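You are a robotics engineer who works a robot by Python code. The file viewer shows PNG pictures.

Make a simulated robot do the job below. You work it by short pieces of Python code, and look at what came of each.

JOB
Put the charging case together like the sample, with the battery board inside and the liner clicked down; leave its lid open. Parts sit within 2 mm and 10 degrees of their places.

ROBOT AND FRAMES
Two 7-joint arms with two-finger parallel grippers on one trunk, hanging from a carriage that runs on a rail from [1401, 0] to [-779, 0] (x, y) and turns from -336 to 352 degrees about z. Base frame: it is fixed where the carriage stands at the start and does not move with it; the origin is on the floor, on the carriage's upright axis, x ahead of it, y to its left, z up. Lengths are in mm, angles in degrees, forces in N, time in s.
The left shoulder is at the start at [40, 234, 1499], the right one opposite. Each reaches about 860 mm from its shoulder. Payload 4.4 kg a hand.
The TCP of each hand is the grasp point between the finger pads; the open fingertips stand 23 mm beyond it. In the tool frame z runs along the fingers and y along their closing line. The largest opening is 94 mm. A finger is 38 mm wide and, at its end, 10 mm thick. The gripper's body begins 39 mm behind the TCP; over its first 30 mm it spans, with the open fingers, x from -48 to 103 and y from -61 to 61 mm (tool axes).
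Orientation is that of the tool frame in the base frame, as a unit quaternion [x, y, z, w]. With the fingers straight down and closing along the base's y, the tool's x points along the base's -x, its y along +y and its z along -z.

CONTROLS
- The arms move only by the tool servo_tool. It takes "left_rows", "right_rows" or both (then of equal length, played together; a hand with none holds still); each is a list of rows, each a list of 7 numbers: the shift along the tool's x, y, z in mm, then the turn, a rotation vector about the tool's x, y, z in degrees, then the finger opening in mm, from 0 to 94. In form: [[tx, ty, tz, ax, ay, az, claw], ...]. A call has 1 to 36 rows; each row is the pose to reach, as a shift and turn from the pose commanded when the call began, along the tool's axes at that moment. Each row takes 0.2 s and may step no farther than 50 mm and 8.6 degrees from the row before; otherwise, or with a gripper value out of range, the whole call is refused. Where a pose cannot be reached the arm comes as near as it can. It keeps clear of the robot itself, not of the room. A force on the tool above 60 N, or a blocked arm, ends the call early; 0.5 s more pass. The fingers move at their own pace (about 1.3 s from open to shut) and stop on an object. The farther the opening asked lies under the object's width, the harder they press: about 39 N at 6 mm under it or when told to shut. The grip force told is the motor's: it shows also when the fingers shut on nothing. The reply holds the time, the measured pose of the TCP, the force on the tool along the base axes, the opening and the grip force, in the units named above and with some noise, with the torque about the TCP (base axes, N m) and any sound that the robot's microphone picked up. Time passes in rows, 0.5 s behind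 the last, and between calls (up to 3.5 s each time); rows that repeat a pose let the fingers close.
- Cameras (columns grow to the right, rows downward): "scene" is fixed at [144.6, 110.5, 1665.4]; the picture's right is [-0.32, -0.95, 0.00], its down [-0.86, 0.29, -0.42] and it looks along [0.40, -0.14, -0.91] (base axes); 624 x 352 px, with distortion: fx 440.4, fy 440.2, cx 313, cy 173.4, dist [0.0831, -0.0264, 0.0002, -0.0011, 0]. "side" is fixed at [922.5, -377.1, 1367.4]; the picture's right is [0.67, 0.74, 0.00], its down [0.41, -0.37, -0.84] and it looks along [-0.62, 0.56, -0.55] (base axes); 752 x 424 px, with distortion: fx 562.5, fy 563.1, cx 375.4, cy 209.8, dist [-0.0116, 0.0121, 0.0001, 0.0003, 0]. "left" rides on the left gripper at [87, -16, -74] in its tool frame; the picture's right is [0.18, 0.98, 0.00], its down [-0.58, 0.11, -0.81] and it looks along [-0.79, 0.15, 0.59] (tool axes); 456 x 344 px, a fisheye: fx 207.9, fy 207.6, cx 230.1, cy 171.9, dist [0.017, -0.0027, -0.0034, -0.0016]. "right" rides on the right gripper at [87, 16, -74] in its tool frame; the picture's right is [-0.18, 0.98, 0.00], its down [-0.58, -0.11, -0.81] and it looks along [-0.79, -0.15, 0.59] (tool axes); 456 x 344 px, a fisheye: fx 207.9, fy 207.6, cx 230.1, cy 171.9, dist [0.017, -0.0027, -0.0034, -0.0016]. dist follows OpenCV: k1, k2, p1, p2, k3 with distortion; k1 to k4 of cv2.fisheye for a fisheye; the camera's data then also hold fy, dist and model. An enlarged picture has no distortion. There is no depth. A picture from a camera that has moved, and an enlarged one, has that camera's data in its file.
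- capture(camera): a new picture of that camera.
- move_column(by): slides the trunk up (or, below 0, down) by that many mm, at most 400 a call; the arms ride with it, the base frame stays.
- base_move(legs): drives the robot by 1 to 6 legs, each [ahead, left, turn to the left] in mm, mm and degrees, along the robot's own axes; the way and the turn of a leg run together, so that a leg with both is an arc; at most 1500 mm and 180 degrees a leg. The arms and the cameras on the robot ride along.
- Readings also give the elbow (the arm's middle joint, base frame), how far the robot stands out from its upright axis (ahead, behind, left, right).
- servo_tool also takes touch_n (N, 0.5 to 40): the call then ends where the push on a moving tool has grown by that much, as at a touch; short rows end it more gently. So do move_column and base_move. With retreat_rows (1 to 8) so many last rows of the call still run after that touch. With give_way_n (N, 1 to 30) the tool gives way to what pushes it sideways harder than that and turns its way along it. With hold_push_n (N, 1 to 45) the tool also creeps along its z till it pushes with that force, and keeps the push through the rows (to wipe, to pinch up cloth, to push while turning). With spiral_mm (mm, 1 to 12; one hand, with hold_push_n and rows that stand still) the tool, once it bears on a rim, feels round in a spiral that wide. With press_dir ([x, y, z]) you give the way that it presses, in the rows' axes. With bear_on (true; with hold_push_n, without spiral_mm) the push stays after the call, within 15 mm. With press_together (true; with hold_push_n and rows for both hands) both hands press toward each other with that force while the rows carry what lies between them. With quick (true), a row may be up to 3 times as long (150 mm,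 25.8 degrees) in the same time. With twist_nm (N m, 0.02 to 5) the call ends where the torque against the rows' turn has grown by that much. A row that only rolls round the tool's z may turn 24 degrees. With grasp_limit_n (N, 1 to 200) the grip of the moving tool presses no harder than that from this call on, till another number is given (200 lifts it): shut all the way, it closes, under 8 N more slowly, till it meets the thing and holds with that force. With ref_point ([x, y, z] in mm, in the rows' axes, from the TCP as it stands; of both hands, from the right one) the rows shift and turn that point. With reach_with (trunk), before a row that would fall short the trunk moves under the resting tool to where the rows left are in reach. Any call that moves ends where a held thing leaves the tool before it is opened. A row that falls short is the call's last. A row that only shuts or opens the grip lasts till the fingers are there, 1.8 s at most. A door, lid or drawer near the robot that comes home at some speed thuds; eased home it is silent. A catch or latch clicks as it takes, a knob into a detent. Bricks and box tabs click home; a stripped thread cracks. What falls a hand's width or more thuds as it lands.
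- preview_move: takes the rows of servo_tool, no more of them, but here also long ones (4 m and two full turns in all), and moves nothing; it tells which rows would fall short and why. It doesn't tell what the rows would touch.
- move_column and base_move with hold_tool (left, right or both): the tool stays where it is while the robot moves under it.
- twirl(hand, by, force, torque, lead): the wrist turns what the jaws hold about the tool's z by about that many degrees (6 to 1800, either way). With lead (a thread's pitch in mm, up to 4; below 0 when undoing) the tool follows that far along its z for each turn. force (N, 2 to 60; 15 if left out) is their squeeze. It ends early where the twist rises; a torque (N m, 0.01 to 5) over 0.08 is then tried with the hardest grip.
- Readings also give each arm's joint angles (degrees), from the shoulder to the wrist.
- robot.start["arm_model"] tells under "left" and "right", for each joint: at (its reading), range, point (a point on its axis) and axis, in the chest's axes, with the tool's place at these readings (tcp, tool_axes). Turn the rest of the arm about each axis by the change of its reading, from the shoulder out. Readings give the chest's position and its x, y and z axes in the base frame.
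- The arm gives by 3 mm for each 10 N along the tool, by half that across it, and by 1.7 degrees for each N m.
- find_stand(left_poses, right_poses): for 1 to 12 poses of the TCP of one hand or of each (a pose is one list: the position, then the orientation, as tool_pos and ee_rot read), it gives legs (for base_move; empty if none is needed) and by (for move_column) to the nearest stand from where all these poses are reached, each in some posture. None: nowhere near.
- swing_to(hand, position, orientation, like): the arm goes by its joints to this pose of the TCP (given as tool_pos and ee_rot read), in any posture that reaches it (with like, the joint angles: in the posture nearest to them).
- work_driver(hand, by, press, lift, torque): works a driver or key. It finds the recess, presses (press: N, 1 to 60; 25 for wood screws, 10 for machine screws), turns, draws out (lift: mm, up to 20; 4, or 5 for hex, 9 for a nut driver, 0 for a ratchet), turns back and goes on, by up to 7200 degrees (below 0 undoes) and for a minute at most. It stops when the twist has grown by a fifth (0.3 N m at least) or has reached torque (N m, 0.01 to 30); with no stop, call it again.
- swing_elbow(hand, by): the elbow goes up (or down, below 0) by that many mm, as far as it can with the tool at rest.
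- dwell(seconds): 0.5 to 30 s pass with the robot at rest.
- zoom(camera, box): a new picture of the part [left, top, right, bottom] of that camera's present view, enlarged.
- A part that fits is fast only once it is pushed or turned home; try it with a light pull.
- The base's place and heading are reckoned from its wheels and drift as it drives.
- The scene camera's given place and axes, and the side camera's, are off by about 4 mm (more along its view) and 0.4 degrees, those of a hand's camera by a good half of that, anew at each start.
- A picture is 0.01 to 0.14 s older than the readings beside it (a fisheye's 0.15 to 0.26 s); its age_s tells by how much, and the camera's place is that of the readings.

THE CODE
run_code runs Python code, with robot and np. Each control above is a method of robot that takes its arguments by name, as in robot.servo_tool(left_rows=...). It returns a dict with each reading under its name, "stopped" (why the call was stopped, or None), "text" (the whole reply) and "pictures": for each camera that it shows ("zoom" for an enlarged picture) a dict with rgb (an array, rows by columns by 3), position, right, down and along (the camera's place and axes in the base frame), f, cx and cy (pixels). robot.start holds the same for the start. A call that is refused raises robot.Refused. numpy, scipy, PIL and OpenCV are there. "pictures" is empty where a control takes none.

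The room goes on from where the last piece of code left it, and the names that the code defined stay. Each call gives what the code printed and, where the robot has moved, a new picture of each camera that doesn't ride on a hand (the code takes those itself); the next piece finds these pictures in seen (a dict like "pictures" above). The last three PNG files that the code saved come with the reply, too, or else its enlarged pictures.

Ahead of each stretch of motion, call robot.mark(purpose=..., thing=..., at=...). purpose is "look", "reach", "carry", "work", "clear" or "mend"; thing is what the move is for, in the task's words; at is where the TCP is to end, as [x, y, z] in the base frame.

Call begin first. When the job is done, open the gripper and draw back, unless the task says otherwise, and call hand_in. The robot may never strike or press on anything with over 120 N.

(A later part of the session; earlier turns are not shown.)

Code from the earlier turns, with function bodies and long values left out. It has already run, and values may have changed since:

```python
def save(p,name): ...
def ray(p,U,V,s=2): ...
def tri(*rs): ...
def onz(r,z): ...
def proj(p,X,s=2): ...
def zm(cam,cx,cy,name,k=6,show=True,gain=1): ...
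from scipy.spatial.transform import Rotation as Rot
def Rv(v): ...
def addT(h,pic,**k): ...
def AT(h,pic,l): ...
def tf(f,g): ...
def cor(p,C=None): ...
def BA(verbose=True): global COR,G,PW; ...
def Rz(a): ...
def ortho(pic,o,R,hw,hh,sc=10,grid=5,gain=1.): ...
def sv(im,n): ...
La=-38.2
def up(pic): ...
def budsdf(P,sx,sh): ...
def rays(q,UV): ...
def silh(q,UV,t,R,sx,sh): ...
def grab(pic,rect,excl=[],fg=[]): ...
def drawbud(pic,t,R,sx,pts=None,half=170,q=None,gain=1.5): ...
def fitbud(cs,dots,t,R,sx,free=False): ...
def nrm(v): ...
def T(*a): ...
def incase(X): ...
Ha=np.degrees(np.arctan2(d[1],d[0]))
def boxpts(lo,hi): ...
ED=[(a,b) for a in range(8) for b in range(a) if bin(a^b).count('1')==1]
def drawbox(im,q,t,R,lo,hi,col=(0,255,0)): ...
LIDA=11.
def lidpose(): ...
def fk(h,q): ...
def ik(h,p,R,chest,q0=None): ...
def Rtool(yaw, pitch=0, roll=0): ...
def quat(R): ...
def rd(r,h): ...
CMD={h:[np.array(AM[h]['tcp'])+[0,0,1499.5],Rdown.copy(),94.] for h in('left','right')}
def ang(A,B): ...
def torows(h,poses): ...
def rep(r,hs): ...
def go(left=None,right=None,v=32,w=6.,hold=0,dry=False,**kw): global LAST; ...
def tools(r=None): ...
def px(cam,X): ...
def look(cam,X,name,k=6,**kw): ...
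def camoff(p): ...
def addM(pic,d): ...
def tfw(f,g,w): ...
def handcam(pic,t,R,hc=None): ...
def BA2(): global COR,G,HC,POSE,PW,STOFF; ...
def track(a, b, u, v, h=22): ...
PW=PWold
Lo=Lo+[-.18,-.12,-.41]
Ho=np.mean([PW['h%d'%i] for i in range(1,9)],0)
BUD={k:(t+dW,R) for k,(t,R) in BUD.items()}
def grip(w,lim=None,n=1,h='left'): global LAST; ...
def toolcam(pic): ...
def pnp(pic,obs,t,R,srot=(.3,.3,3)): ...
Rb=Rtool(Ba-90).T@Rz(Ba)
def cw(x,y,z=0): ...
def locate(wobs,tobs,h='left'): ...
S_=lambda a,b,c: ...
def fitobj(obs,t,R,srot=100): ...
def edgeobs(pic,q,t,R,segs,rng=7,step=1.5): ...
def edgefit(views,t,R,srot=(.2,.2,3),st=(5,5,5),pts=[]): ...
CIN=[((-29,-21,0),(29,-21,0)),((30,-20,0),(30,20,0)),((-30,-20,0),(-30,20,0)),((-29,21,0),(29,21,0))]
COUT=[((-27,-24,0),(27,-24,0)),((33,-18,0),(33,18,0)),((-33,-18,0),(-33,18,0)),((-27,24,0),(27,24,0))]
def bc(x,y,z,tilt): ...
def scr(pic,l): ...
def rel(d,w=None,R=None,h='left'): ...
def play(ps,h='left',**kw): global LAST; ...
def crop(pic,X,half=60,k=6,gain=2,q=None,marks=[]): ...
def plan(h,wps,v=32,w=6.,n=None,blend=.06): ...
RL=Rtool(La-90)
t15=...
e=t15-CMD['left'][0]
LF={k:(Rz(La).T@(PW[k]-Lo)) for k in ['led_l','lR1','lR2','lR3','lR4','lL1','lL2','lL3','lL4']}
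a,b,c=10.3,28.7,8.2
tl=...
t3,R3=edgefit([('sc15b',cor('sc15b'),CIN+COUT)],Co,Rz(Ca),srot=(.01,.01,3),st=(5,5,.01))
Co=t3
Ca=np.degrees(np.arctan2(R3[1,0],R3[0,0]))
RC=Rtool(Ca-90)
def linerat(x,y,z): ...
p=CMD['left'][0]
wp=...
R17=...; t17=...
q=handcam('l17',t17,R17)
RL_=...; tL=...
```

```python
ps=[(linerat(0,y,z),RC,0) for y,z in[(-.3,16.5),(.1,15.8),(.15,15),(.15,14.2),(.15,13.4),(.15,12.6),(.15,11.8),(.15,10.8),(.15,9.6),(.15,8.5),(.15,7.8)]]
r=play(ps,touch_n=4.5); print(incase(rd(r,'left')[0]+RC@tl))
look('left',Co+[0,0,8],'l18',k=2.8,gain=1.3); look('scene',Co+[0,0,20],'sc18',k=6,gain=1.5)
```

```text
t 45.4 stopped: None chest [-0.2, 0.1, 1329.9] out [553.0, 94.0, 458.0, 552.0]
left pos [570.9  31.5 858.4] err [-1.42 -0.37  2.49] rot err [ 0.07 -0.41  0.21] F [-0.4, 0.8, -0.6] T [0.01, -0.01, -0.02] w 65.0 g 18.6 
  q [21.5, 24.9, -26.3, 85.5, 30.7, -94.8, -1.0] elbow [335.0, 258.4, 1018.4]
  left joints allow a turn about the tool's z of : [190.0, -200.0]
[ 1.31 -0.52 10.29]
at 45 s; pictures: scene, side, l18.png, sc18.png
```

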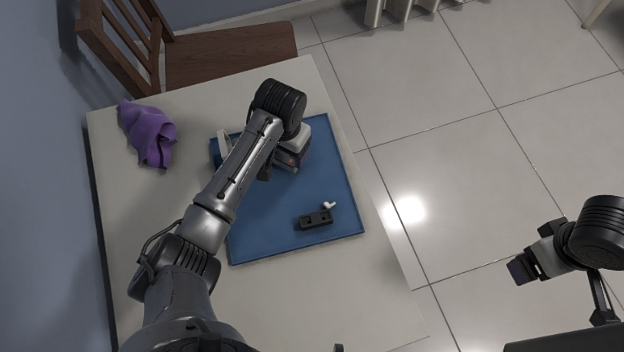

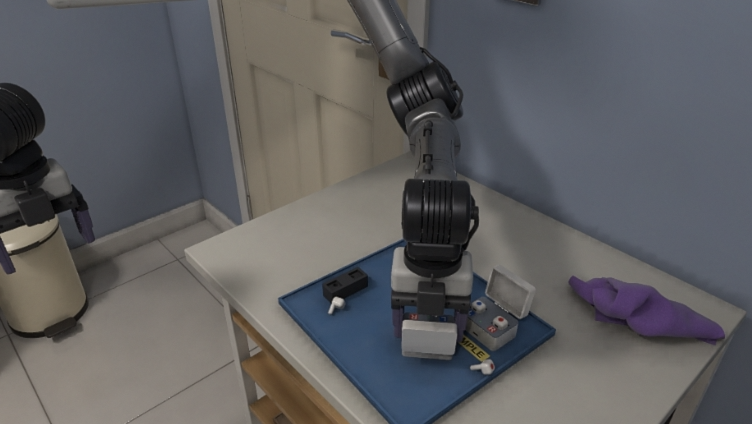

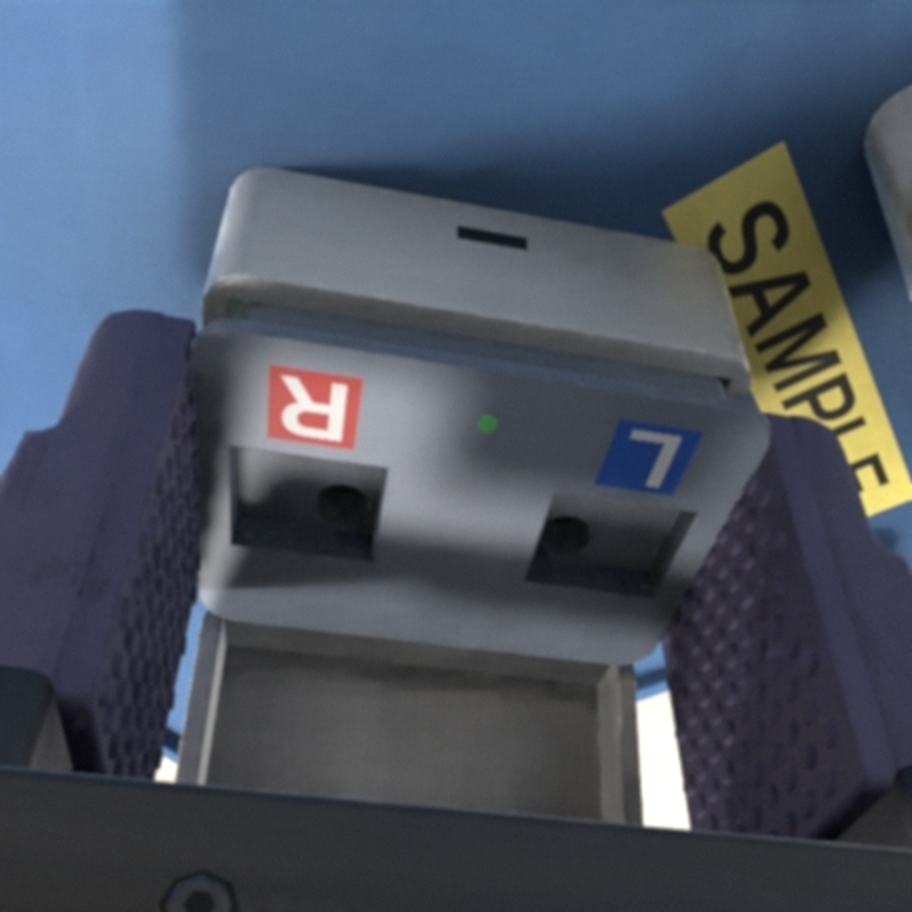

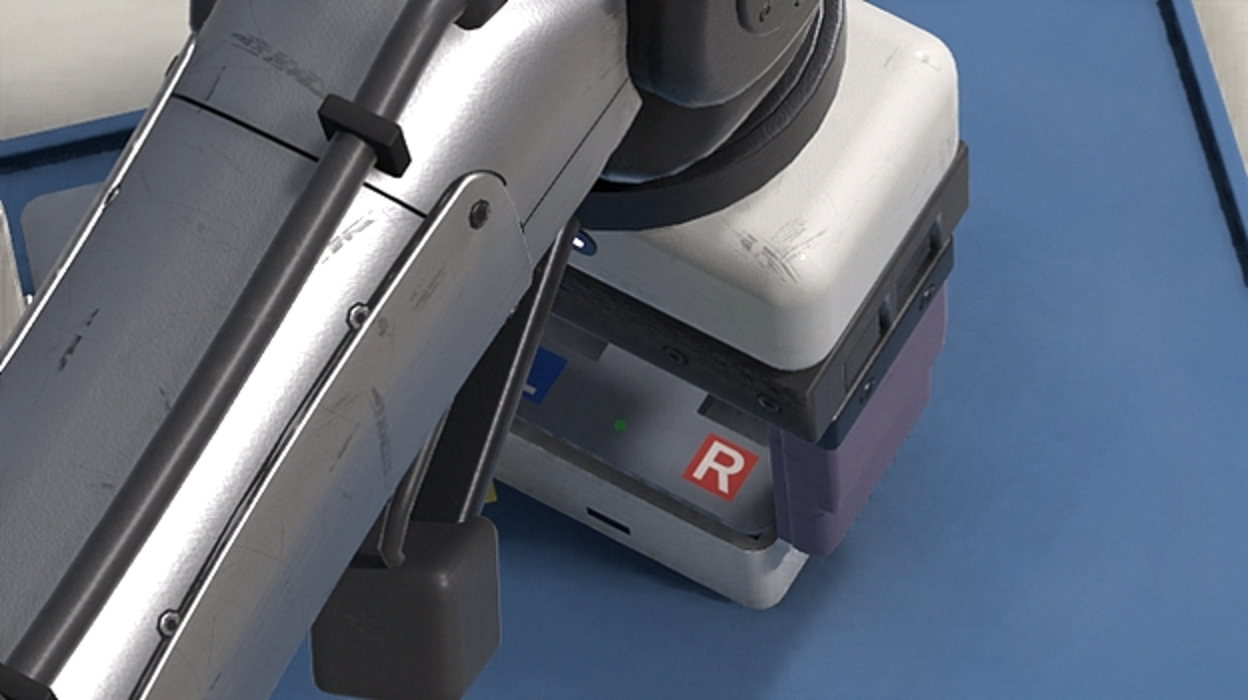

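```python
t18,R18=locate([('l18',cw(30,-21),(228,296)),('l18',cw(-30,-21),(731,380)),('l18',PW['lab3'],(783,141))],[('sc18',S_(1,-1,1),(768,403)),('sc18',S_(1,-1,2),(674,355))]); print(incase(t18+R18@tl))
CMD['left'][0]=CMD['left'][0]+[0,0,1.7]
r=play([(linerat(-.3,.2,z),RC,0) for z in(8.7,7.9,7.3)],touch_n=4.5); z=incase(rd(r,'left')[0]+RC@tl); print(z)
if z[2]<8.8:
    robot.mark(purpose='clear',thing='liner',at=[float(v) for v in linerat(0,0,22)])
    grip(73)
look('left',Co+[0,0,8],'l19',k=2.8,gain=1.3); look('scene',Co+[0,0,20],'sc19',k=6,gain=1.5)
```

```text
res [ 0.7  1.4  0.4  0.1  0.2 -0.5 -0.1 -0.5 -0.9 -0.4  1.3  2.3 -0.2  0.8 -2.4  0.5]
tool [571.88  32.37 858.25] minus cmd [-0.44  0.5   2.34] rot [ 0.19 -0.77  0.3 ]
[-0.21 -0.41 10.15]
t 46.1 stopped: None chest [-0.1, 0.1, 1330.0] out [553.0, 94.0, 459.0, 552.0]
left pos [572.4  33.2 856.3] err [-0.18  1.17  0.89] rot err [ 0.07 -0.41  0.21] F [0.5, -0.6, -0.1] T [-0.02, 0.01, -0.02] w 65.0 g 18.5 
  q [21.4, 24.9, -26.3, 85.2, 30.7, -94.5, -1.1] elbow [335.0, 258.4, 1018.4]
  left joints allow a turn about the tool's z of : [190.0, -200.0]
[-0.95 -0.79  8.19]
t 47.0 stopped: None chest [-0.1, 0.1, 1330.0] out [553.0, 94.0, 459.0, 552.0]
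left pos [572.3  33.1 856.2] err [-0.28  1.07  0.79] rot err [ 0.07 -0.41  0.21] F [-0.3, -0.6, 0.4] T [-0.02, 0.02, 0.03] w 72.8 g 0.1 
  q [21.4, 24.9, -26.3, 85.2, 30.7, -94.4, -1.1] elbow [335.7, 258.7, 1018.9]
  left_mean force : [-0.06, -0.05, 0.09]
  right_mean force : [-0.08, -0.01, -0.02]
  left joints allow a turn about the tool's z of : [190.0, -200.0]
at 47 s; pictures: scene, side, l19.png, sc19.png
```

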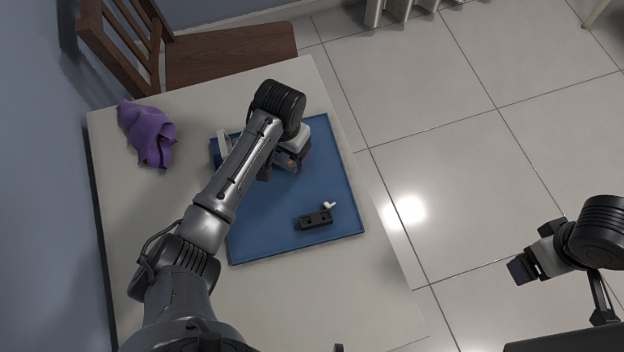

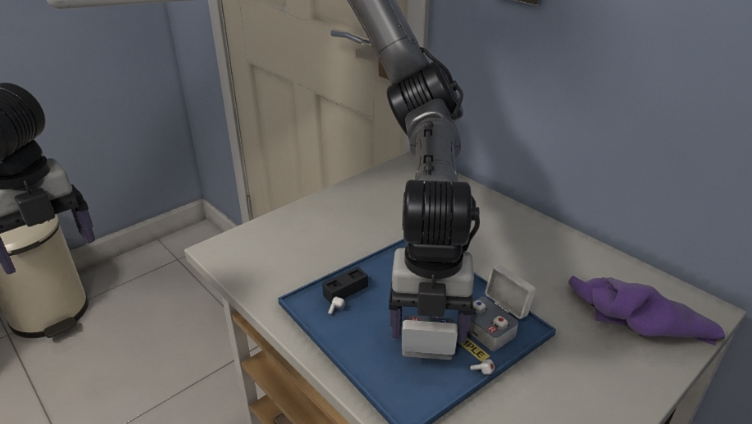

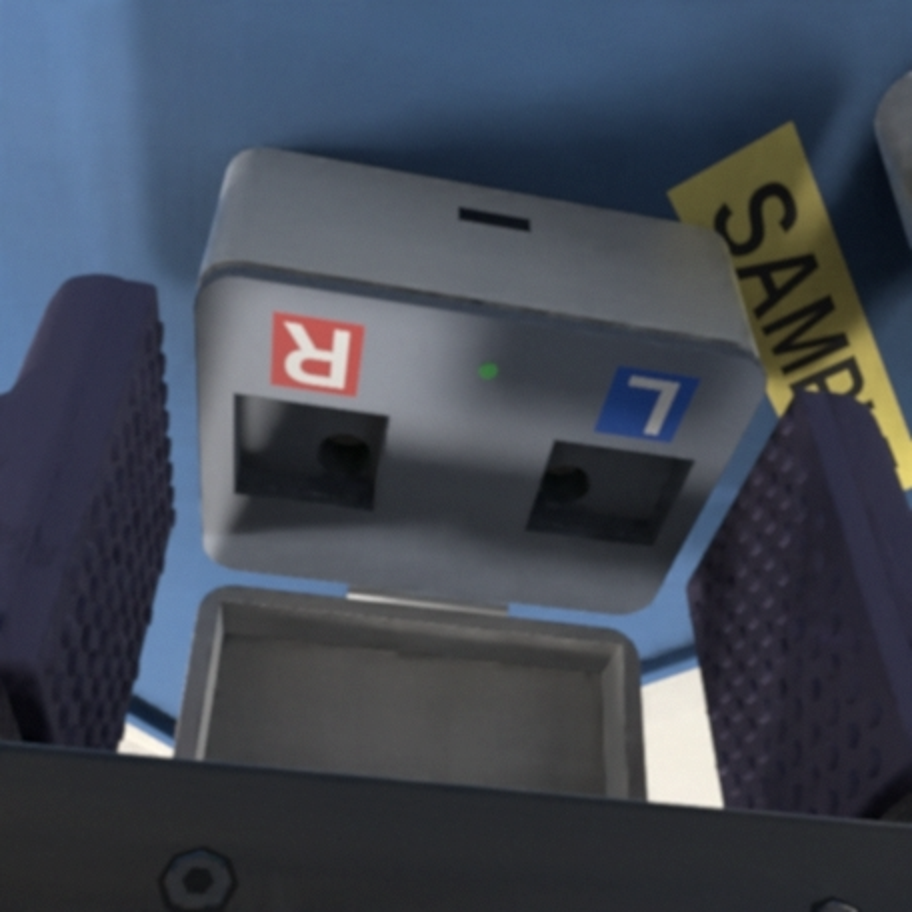

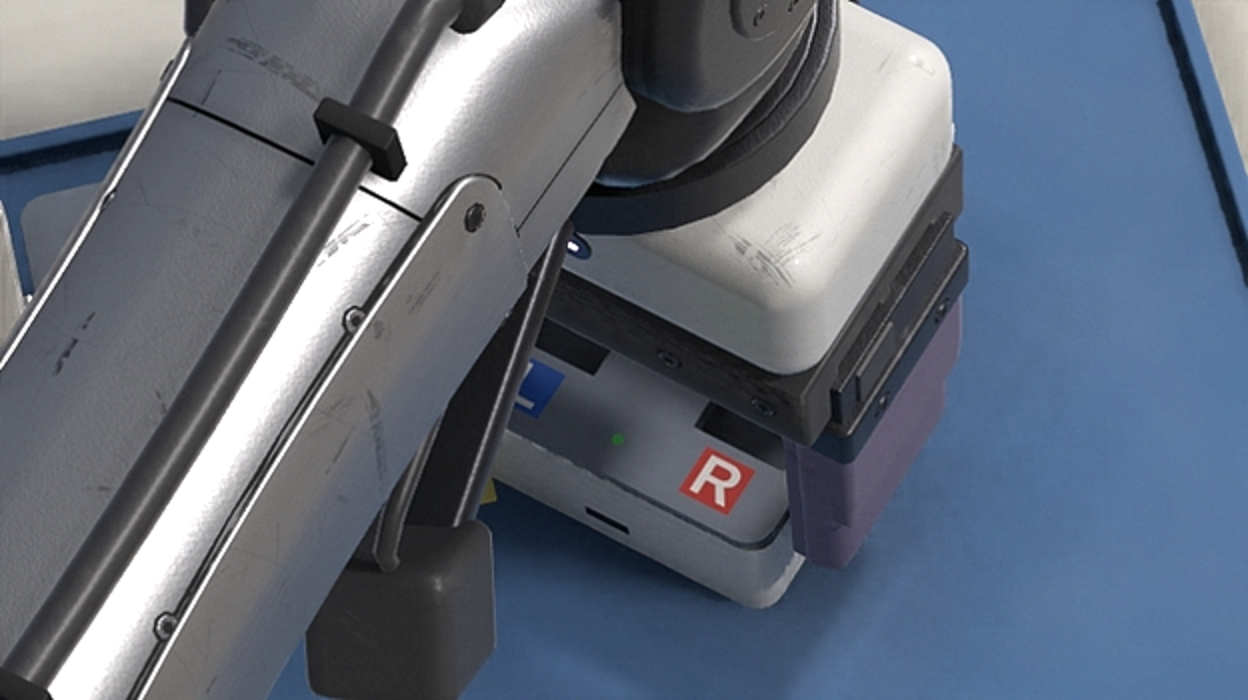

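```python
tip=lambda x,y,z: cw(x,y,z+23)
robot.mark(purpose='work',thing='liner',at=[float(v) for v in tip(0,0,2)])
r=play([(tip(0,0,z),RC,w) for z,w in[(5,73),(10,73),(12,66),(12.5,52),(12,38),(10.5,28),(8.5,28)]])
r=play([(tip(0,0,z),RC,28) for z in np.arange(6.5,-10,-1.5)],touch_n=28); print(incase(rd(r,'left')[0])-[0,0,23]); print(r['text'][-400:])
look('left',Co+[0,0,2],'l20',k=3.2,gain=1.3); look('scene',Co+[0,0,20],'sc20',k=6,gain=1.5)
```

```text
t 50.1 stopped: None chest [-0.1, 0.1, 1330.0] out [555.0, 94.0, 459.0, 552.0]
left pos [573.4  32.8 862.3] err [ 0.5   1.39 -1.04] rot err [ 0.1  -0.05  0.06] F [-0.1, 0.2, -0.4] T [-0.01, 0.01, 0.04] w 28.1 g 0.1 
  q [21.9, 25.0, -26.1, 85.8, 31.2, -95.7, -1.0] elbow [341.5, 261.3, 1017.9]
  left joints allow a turn about the tool's z of : [190.0, -200.0]
t 53.1 stopped: stopped in row 11 (left hand): the force on the tool changed by as much as was asked; the commanded pose now lies on the row's line, as far along as the tool got chest [0.1, 0.1, 1329.6] out [556.0, 94.0, 457.0, 552.0]
left pos [573.7  31.6 857.2] err [ 0.8   0.19 10.86] rot err [0.   0.   0.06] F [0.3, 0.5, 0.7] T [-0.02, 0.03, 0.04] w 28.1 g 0.2 
  q [21.9, 24.7, -26.3, 84.8, 31.0, -94.9, -1.2] elbow [337.5, 257.6, 1019.6]
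  left joints allow a turn about the tool's z of : [190.0, -190.0]
  heard : snap
  stopped in row 11 (left hand) : the force on the tool changed by as much as was asked; the commanded pose now lies on the row's line, as far along as the tool got
(cmd not updated for the stop)
[-0.72  0.39  2.36]
n, up): [-466.0, 304.0]
robot x, y, heading: [-3.0, -0.2, -25.4]
stands out: [556.0, 94.0, 457.0, 552.0]
chest position: [0.1, 0.1, 1329.6]
chest axes: [[0.9034, -0.4289, 0.0001], [0.4289, 0.9034, 0.0], [-0.0001, 0.0001, 1.0]]
heard: snap
stopped in row 11 (left hand): the force on the tool changed by as much as was asked; the commanded pose now lies on the row's line, as far along as the tool got
at 53 s; pictures: scene, side, l20.png, sc20.png
```

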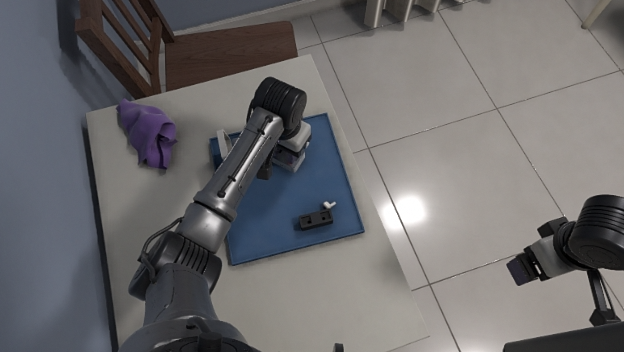

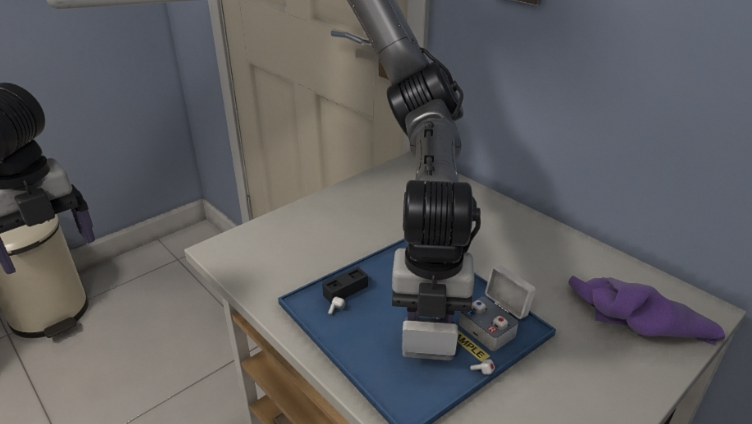

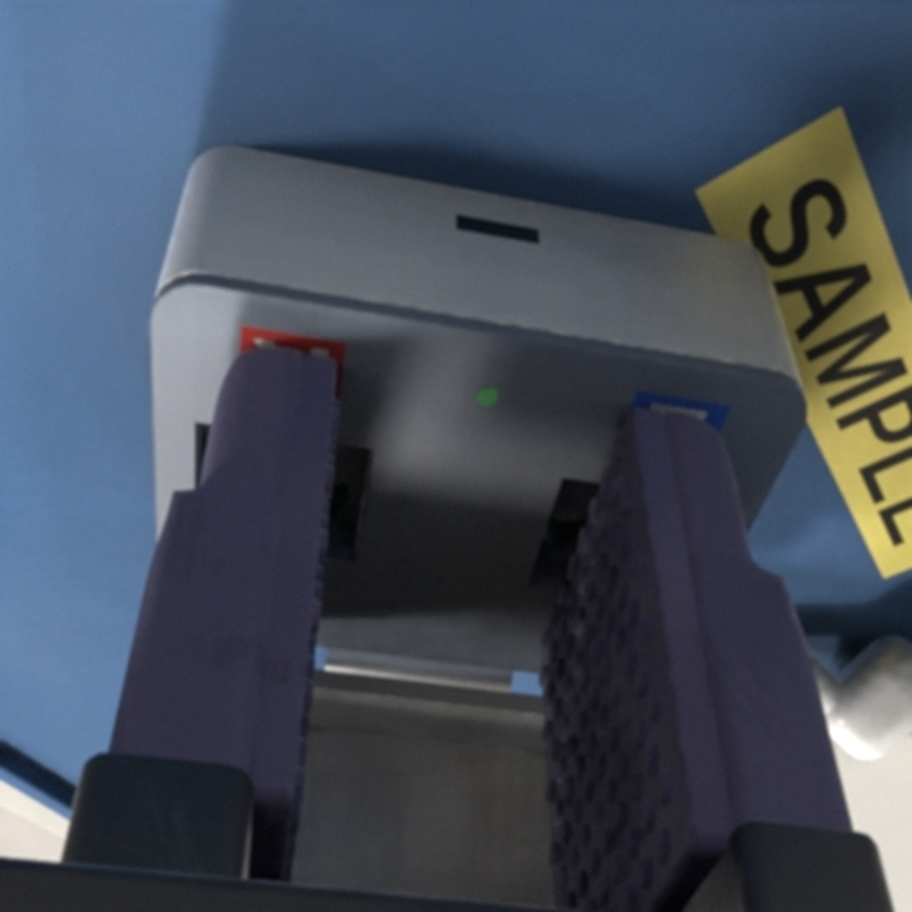

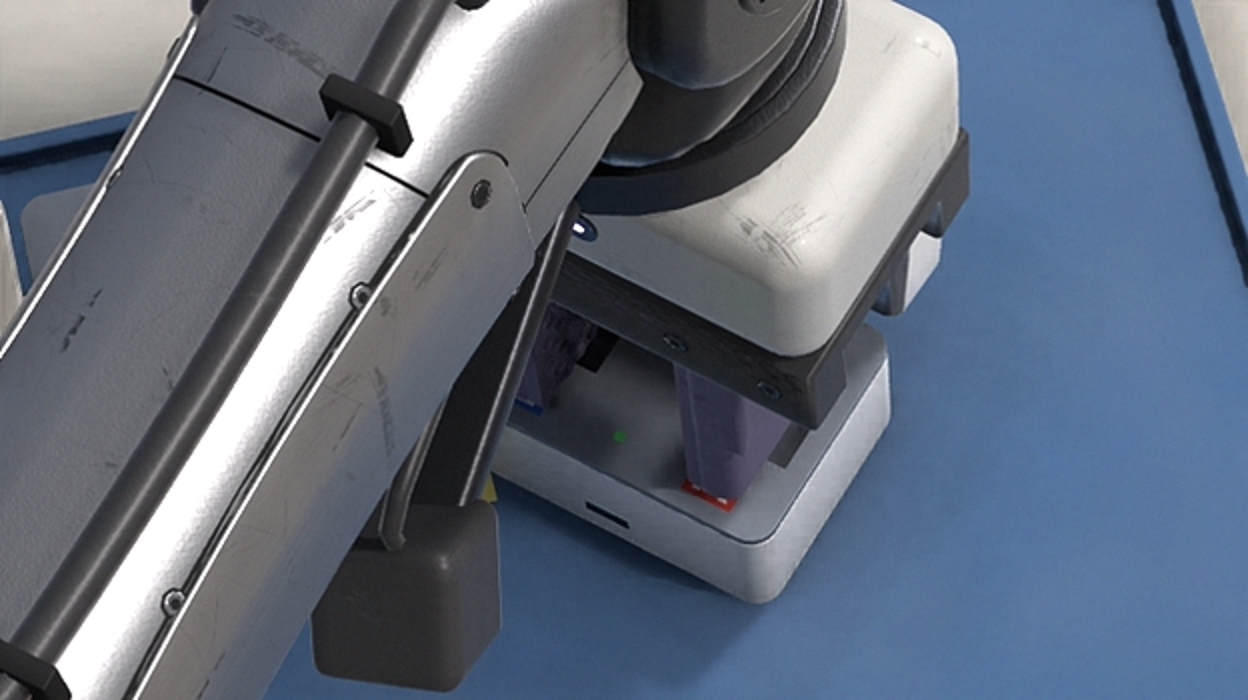

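```python
CMD['left'][0]=np.r_[CMD['left'][0][:2],857.0]
def bsdf(P,t,R,lo,hi):
    lo,hi=np.array(lo,float),np.array(hi,float); q=np.abs((P-t)@R-(lo+hi)/2)-(hi-lo)/2
    return np.linalg.norm(np.maximum(q,0),axis=-1)+np.minimum(q.max(-1),0)
def bsamp(lo,hi,st=2.):
    c=boxpts(lo,hi); return np.concatenate([np.linspace(c[a],c[b],int(np.linalg.norm(c[a]-c[b])/st)+2) for a,b in ED])
def hand(w):
    H={'rail':([-26,-47,-59],[26,47,-39]),'body':([-28,-48,-110],[28,48,-59]),'box':([-48,-15,-82],[-26,15,-44]),'cam':([68,-35,-95],[105,3,-54]),'wrist':([-50,-50,-215],[50,50,-110])}
    for s,n in((1,'+'),(-1,'-')):
        for nm,th,z0,z1 in(('tip',10,3,23),('fin',16,-45,3)):
            y=sorted([s*w/2,s*(w/2+th)]); H[nm+n]=([-19,y[0],z0],[19,y[1],z1])
    return H
Sa=-4.3; So=PW['led_s']+Rz(Sa)@[0,17,-2.2]; TRa=-3.9; TRo=np.array([516.0,55.5,807.6])
def env():
    E={'case':(Co,Rz(Ca),[-33,-24,-24],[33,24,2]),'lid':(*lidpose(),[-33,0,1],[33,14,49]),'sample':(So,Rz(Sa),[-33,-24,-24],[33,24,2]),'sbuds':(So,Rz(Sa),[-28,-8,0],[28,8,10.5]),'slid':(So+Rz(Sa)@[0,25.3,2.5],Rz(Sa)@Rv([-LIDA,0,0]),[-33,0,1],[33,14,49]),
    'holder':(Ho,Rz(Ha),[-33,-13,-22],[33,13,0]),'floor':(TRo,Rz(TRa),[-150,-135,-8],[150,135,0]),'rimx':(np.array([665.4,53,807.6]),Rz(TRa),[-2.5,-140,0],[1.5,130,3.5]),'rimy':(np.array([471,-75.9,807.6]),Rz(TRa),[-105,-.5,0],[190,3.5,4])}
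    return E
def clear(poses,n=6):
    out={}; E=env(); ES={k:t+bsamp(lo,hi,2 if k!='floor' else 50)@R.T for k,(t,R,lo,hi) in E.items()}
    for i,(p,R,w) in enumerate(poses):
        for hn,(lo,hi) in hand(w).items():
            P=p+bsamp(lo,hi)@R.T
            for k,e in E.items():
                d=min(bsdf(P,*e).min(),bsdf(ES[k],p,R,lo,hi).min())
                if d<out.get((hn,k),(99,))[0]: out[hn,k]=(round(float(d),1),i)
    return sorted([(v,k) for k,v in out.items()])[:n]
tR,RR=BUD['R']
def headgrasp(t,Rb_,roll_frac,pitch,mx,mz):
    X,Y,Zb=Rb_.T; h=nrm(np.cross([0,0,1],Zb)); h*=np.sign(h@X); y=-nrm(h+(X-h)*roll_frac)
    z=nrm(np.array([0,0,-1.])+y*y[2]); R=np.stack([np.cross(y,z),y,z],1)@Rv([0,pitch,0])
    return t-R@[-19+mx,0,23-mz],R
for rf in(0,.5,.75,1):
    for pt in(0,6,12):
        p,R=headgrasp(tR,RR,rf,pt,6,5); print(rf,pt,'theta',round(np.degrees(np.arccos(-R[:,2]@RR[:,2]))),p,clear([(p,R,24)],4))
```

```text
0 0 theta 56 [667.29  58.31 835.07] [((1.0, 0), ('tip+', 'rimx')), ((1.0, 0), ('tip-', 'rimx')), ((4.5, 0), ('tip+', 'floor')), ((4.5, 0), ('tip-', 'floor'))]
0 6 theta 62 [665.51  57.5  836.33] [((-1.4, 0), ('box', 'lid')), ((0.6, 0), ('tip+', 'rimx')), ((2.5, 0), ('tip-', 'rimx')), ((3.9, 0), ('tip+', 'floor'))]
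0 12 theta 68 [663.62  56.65 837.38] [((-6.6, 0), ('box', 'lid')), ((0.2, 0), ('tip+', 'rimx')), ((3.3, 0), ('tip+', 'floor')), ((3.3, 0), ('tip-', 'floor'))]
0.5 0 theta 56 [666.95  59.4  834.93] [((-1.4, 0), ('tip-', 'rimx')), ((1.8, 0), ('tip-', 'floor')), ((2.5, 0), ('tip+', 'rimx')), ((5.3, 0), ('fin-', 'sample'))]
0.5 6 theta 62 [665.06  58.89 836.18] [((0.2, 0), ('tip-', 'rimx')), ((1.2, 0), ('tip-', 'floor')), ((2.7, 0), ('tip+', 'rimx')), ((3.3, 0), ('box', 'lid'))]
0.5 12 theta 68 [663.06  58.32 837.22] [((0.7, 0), ('tip-', 'floor')), ((1.9, 0), ('tip-', 'rimx')), ((2.3, 0), ('box', 'lid')), ((2.9, 0), ('tip+', 'rimx'))]
0.75 0 theta 56 [666.89  59.96 834.76] [((-2.4, 0), ('tip-', 'rimx')), ((0.5, 0), ('tip-', 'floor')), ((3.3, 0), ('tip+', 'rimx')), ((3.8, 0), ('fin-', 'sample'))]
0.75 6 theta 62 [664.96  59.6  836.  ] [((-1.1, 0), ('tip-', 'rimx')), ((-0.1, 0), ('tip-', 'floor')), ((3.6, 0), ('tip+', 'rimx')), ((3.8, 0), ('fin-', 'sample'))]
0.75 12 theta 68 [662.92  59.17 837.03] [((-0.6, 0), ('tip-', 'floor')), ((0.3, 0), ('tip-', 'rimx')), ((3.7, 0), ('tip+', 'rimx')), ((3.8, 0), ('fin-', 'sample'))]
1 0 theta 55 [666.91  60.49 834.53] [((-3.3, 0), ('tip-', 'rimx')), ((-0.7, 0), ('tip-', 'floor')), ((2.1, 0), ('fin-', 'sample')), ((4.0, 0), ('tip+', 'rimx'))]
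1 6 theta 61 [664.94  60.29 835.75] [((-2.1, 0), ('tip-', 'rimx')), ((-1.3, 0), ('tip-', 'floor')), ((2.1, 0), ('fin-', 'sample')), ((4.4, 0), ('tip+', 'rimx'))]
1 12 theta 67 [662.87  60.01 836.77] [((-1.8, 0), ('tip-', 'floor')), ((-1.0, 0), ('tip-', 'rimx')), ((2.1, 0), ('fin-', 'sample')), ((4.5, 0), ('tip+', 'rimx'))]
at 53 s; pictures: none, as the robot has not moved
```

```python
pg,Rg=headgrasp(tR,RR,.55,7,5.5,5)
p=CMD['left'][0]
wp=[(p+[-2,3,42],Rtool(Ca-90-4),28),([600,50,922],Rtool(95),27),(pg-Rg[:,2]*72+[2,0,0],Rz(8)@Rg,26),(pg-Rg[:,2]*40+[2,1,0],Rg,26),(pg-Rg[:,2]*18,Rg,26)]
ps=plan('left',wp,26,7); print(len(ps),clear(ps[1:],8))
robot.mark(purpose='reach',thing='right (red) earbud',at=[float(v) for v in pg])
if clear(ps[1:],1)[0][0][0]>3:
    r=go(left=wp,v=26,w=7,hold=2)
    look('left',tR,'l21',k=3.6,gain=1.4); look('side',tR+[0,0,45],'sd21',k=3.6,gain=1.5); look('scene',tR+[-20,0,20],'sc21',k=5,gain=1.5)
```

```text
22 [((9.6, 3), ('tip+', 'lid')), ((9.9, 18), ('tip-', 'sample')), ((12.1, 20), ('fin-', 'sample')), ((13.9, 20), ('box', 'lid')), ((15.3, 0), ('tip-', 'lid')), ((16.7, 0), ('fin+', 'lid')), ((17.9, 20), ('tip-', 'rimx')), ((18.5, 20), ('tip-', 'floor'))]
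t 58.0 stopped: None chest [-0.1, 0.1, 1330.0] out [630.0, 94.0, 524.0, 552.0]
left pos [660.8  61.  852.8] err [-1.51  0.32 -1.3 ] rot err [ 0.19 -0.16  0.13] F [0.0, 0.1, 0.0] T [0.0, 0.0, 0.0] w 28.1 g 0.1 
  q [36.2, 37.3, -48.8, 72.5, 47.0, -70.4, -110.9] elbow [408.9, 298.2, 1090.0]
  left_mean force : [0.26, -0.43, -0.53]
  right_mean force : [-0.14, 0.09, -0.19]
  left joints allow a turn about the tool's z of : [70.0, -360.0]
at 58 s; pictures: scene, side, l21.png, sd21.png, sc21.png
```

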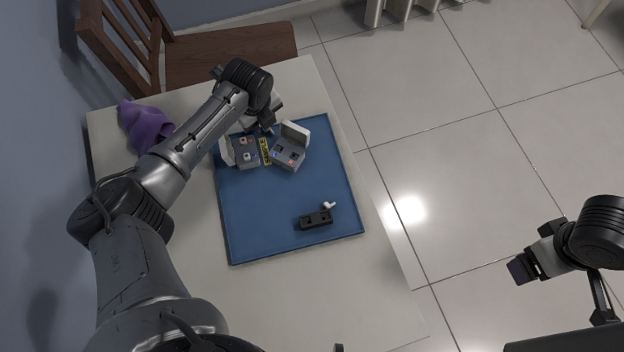

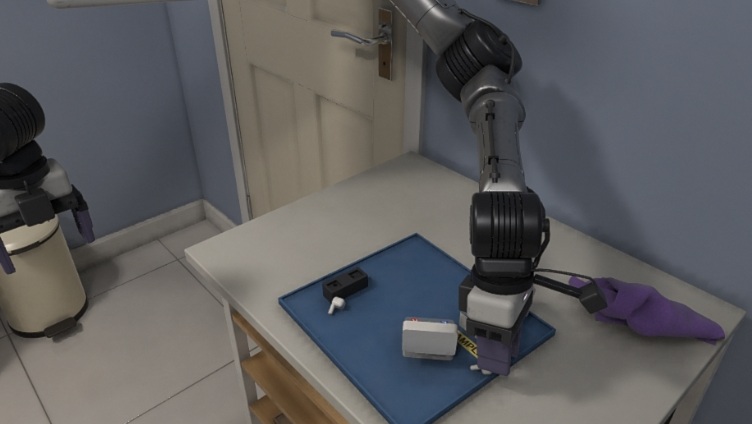

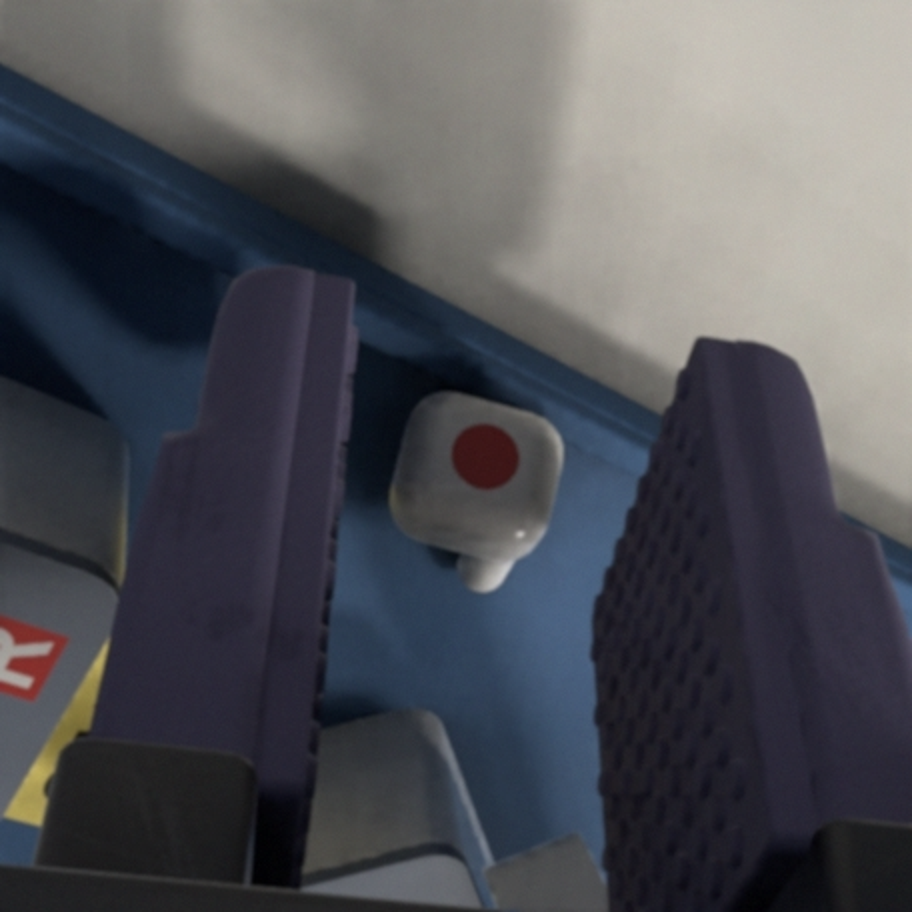

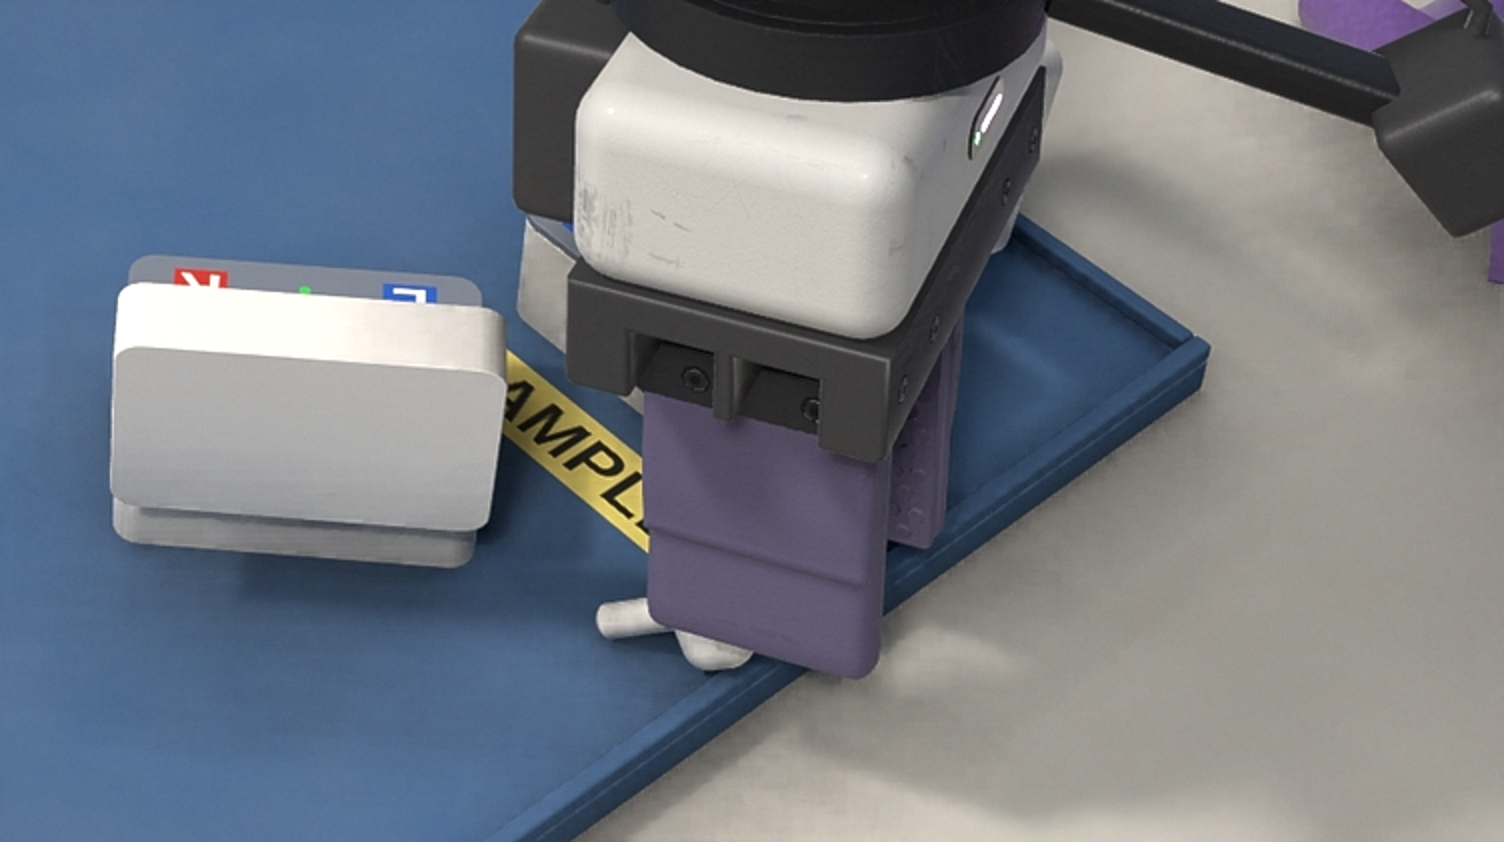

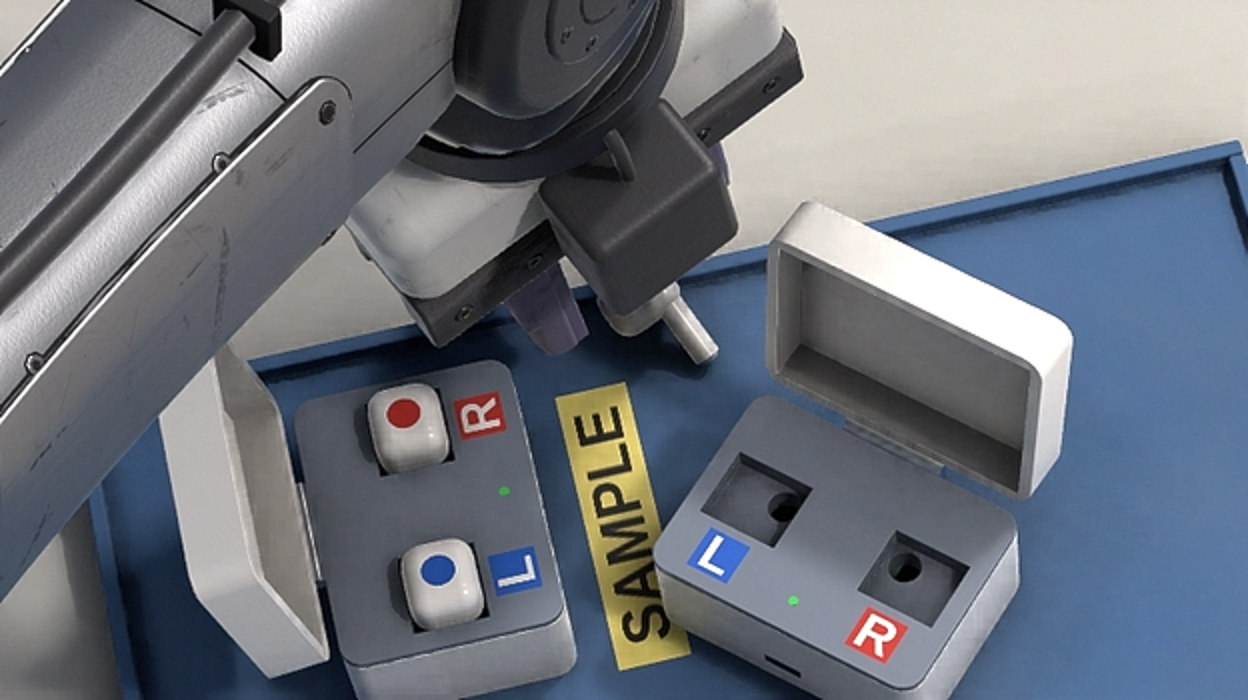

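```python
t21,R21=locate([('l21',tR+RR[:,2]*6.5,(485,457))],scr('sc21',[(464,314),(534,261),(703,134),(771,85)])+[('sd21',('f',-1,1),(695,378)),('sd21',S_(1,1,1),(904,388)),('sd21',S_(1,1,2),(935,329)),('sd21',S_(1,-1,2),(1006,191)),('sd21',S_(1,-1,1),(1035,138))])
qs=cor('sc21')
tL,RL_=fitobj([(qs,LF[k],uv) for k,uv in dict(led_l=(793,601),lL4=(740,453),lL1=(813,488),lL2=(774,548),lL3=(701,511),lR4=(896,530),lR1=(969,566),lR2=(932,626),lR3=(859,590)).items()]+[(cor('sd21'),LF['led_l'],(305,290.5))],cw(0,0,2),Rz(Ca),srot=np.array([.2,.2,5]))
print('liner',incase(tL),np.degrees(Rot.from_matrix(Rz(Ca).T@RL_).as_rotvec()))
sv(drawbud('l21',tR,RR,-1,q=handcam('l21',t21,R21)),'a')
print('bud in tool',R21.T@(tR-t21))
```

```text
res [-1.2 -0.4 -0.6 -0.2 -0.4  0.4 -0.6  1.6  0.2 -0.3  0.4  1.1 -0.1  0.5  0.3 -1.1  0.  -0.2 -1.6  0.2  1.3  1.7  1.6  1.2  0.5 -0.1]
tool [661.79  61.3  854.35] minus cmd [-0.52  0.62  0.25] rot [ 0.37 -0.09  0.12]
res [ 1.  -0.5 -0.5 -0.9 -0.   0.5 -0.3 -0.  -1.1  0.1  0.  -0.5  1.8  0.5  0.3  1.1 -1.9 -0.4 -0.6  0.3 -0.1 -0.5  0.1]
liner [-0.79  0.91  1.85] [-0.01 -0.1   0.32]
bud in tool [-13.39   0.91  36.33]
at 58 s; pictures: a.png
```

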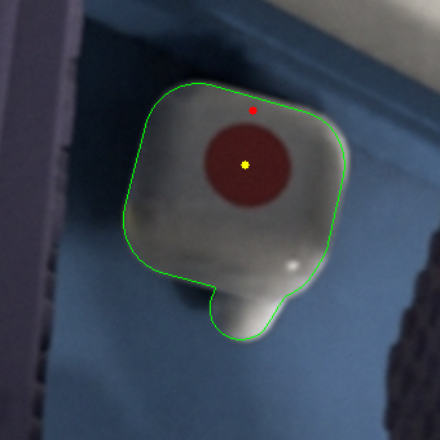

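```python
Co=tL-[0,0,2]; Ca=np.degrees(np.arctan2(RL_[1,0],RL_[0,0])); RC=Rtool(Ca-90)
g=pg+.6*Rg[:,1]; print(clear([(g,Rg,24)],4))
r=play([(g-Rg[:,2]*d,Rg,24) for d in(14.5,10.5,6.8,4,2.1,.9,.2,0)],touch_n=4.5)
if not r['stopped']: grip(0,12,2)
look('left',tR,'l22',k=4.5,gain=1.6); look('side',tR+[0,0,45],'sd22',k=3.6,gain=1.5); look('scene',tR+[-20,0,20],'sc22',k=5,gain=1.5)
```

```text
[((0.2, 0), ('tip-', 'rimx')), ((1.0, 0), ('tip-', 'floor')), ((3.0, 0), ('tip+', 'rimx')), ((4.0, 0), ('box', 'lid'))]
t 59.8 stopped: None chest [-0.0, 0.2, 1330.0] out [634.0, 94.0, 514.0, 552.0]
left pos [665.8  59.1 836.9] err [0.43 0.54 0.42] rot err [ 0.32 -0.26  0.15] F [-1.2, 0.2, 2.2] T [0.05, 0.06, -0.04] w 24.2 g 0.6 
  q [36.3, 35.5, -49.2, 68.4, 46.6, -68.1, -112.4] elbow [405.7, 286.3, 1083.6]
  left joints allow a turn about the tool's z of : [70.0, -360.0]
t 61.2 stopped: None chest [-0.2, 0.5, 1330.0] out [634.0, 94.0, 514.0, 552.0]
left pos [665.8  59.5 836.8] err [0.43 0.94 0.32] rot err [ 0.29  0.08 -0.11] F [-2.1, 1.8, 3.3] T [0.01, 0.11, -0.03] w 16.9 g 9.9 
  q [36.4, 35.4, -49.2, 68.2, 46.9, -68.2, -112.7] elbow [408.5, 283.7, 1084.0]
  left_mean force : [-0.98, 1.07, 3.1]
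  right_mean force : [-0.14, 0.03, -0.18]
  left joints allow a turn about the tool's z of : [70.0, -360.0]
at 61 s; pictures: scene, side, l22.png, sd22.png, sc22.png
```

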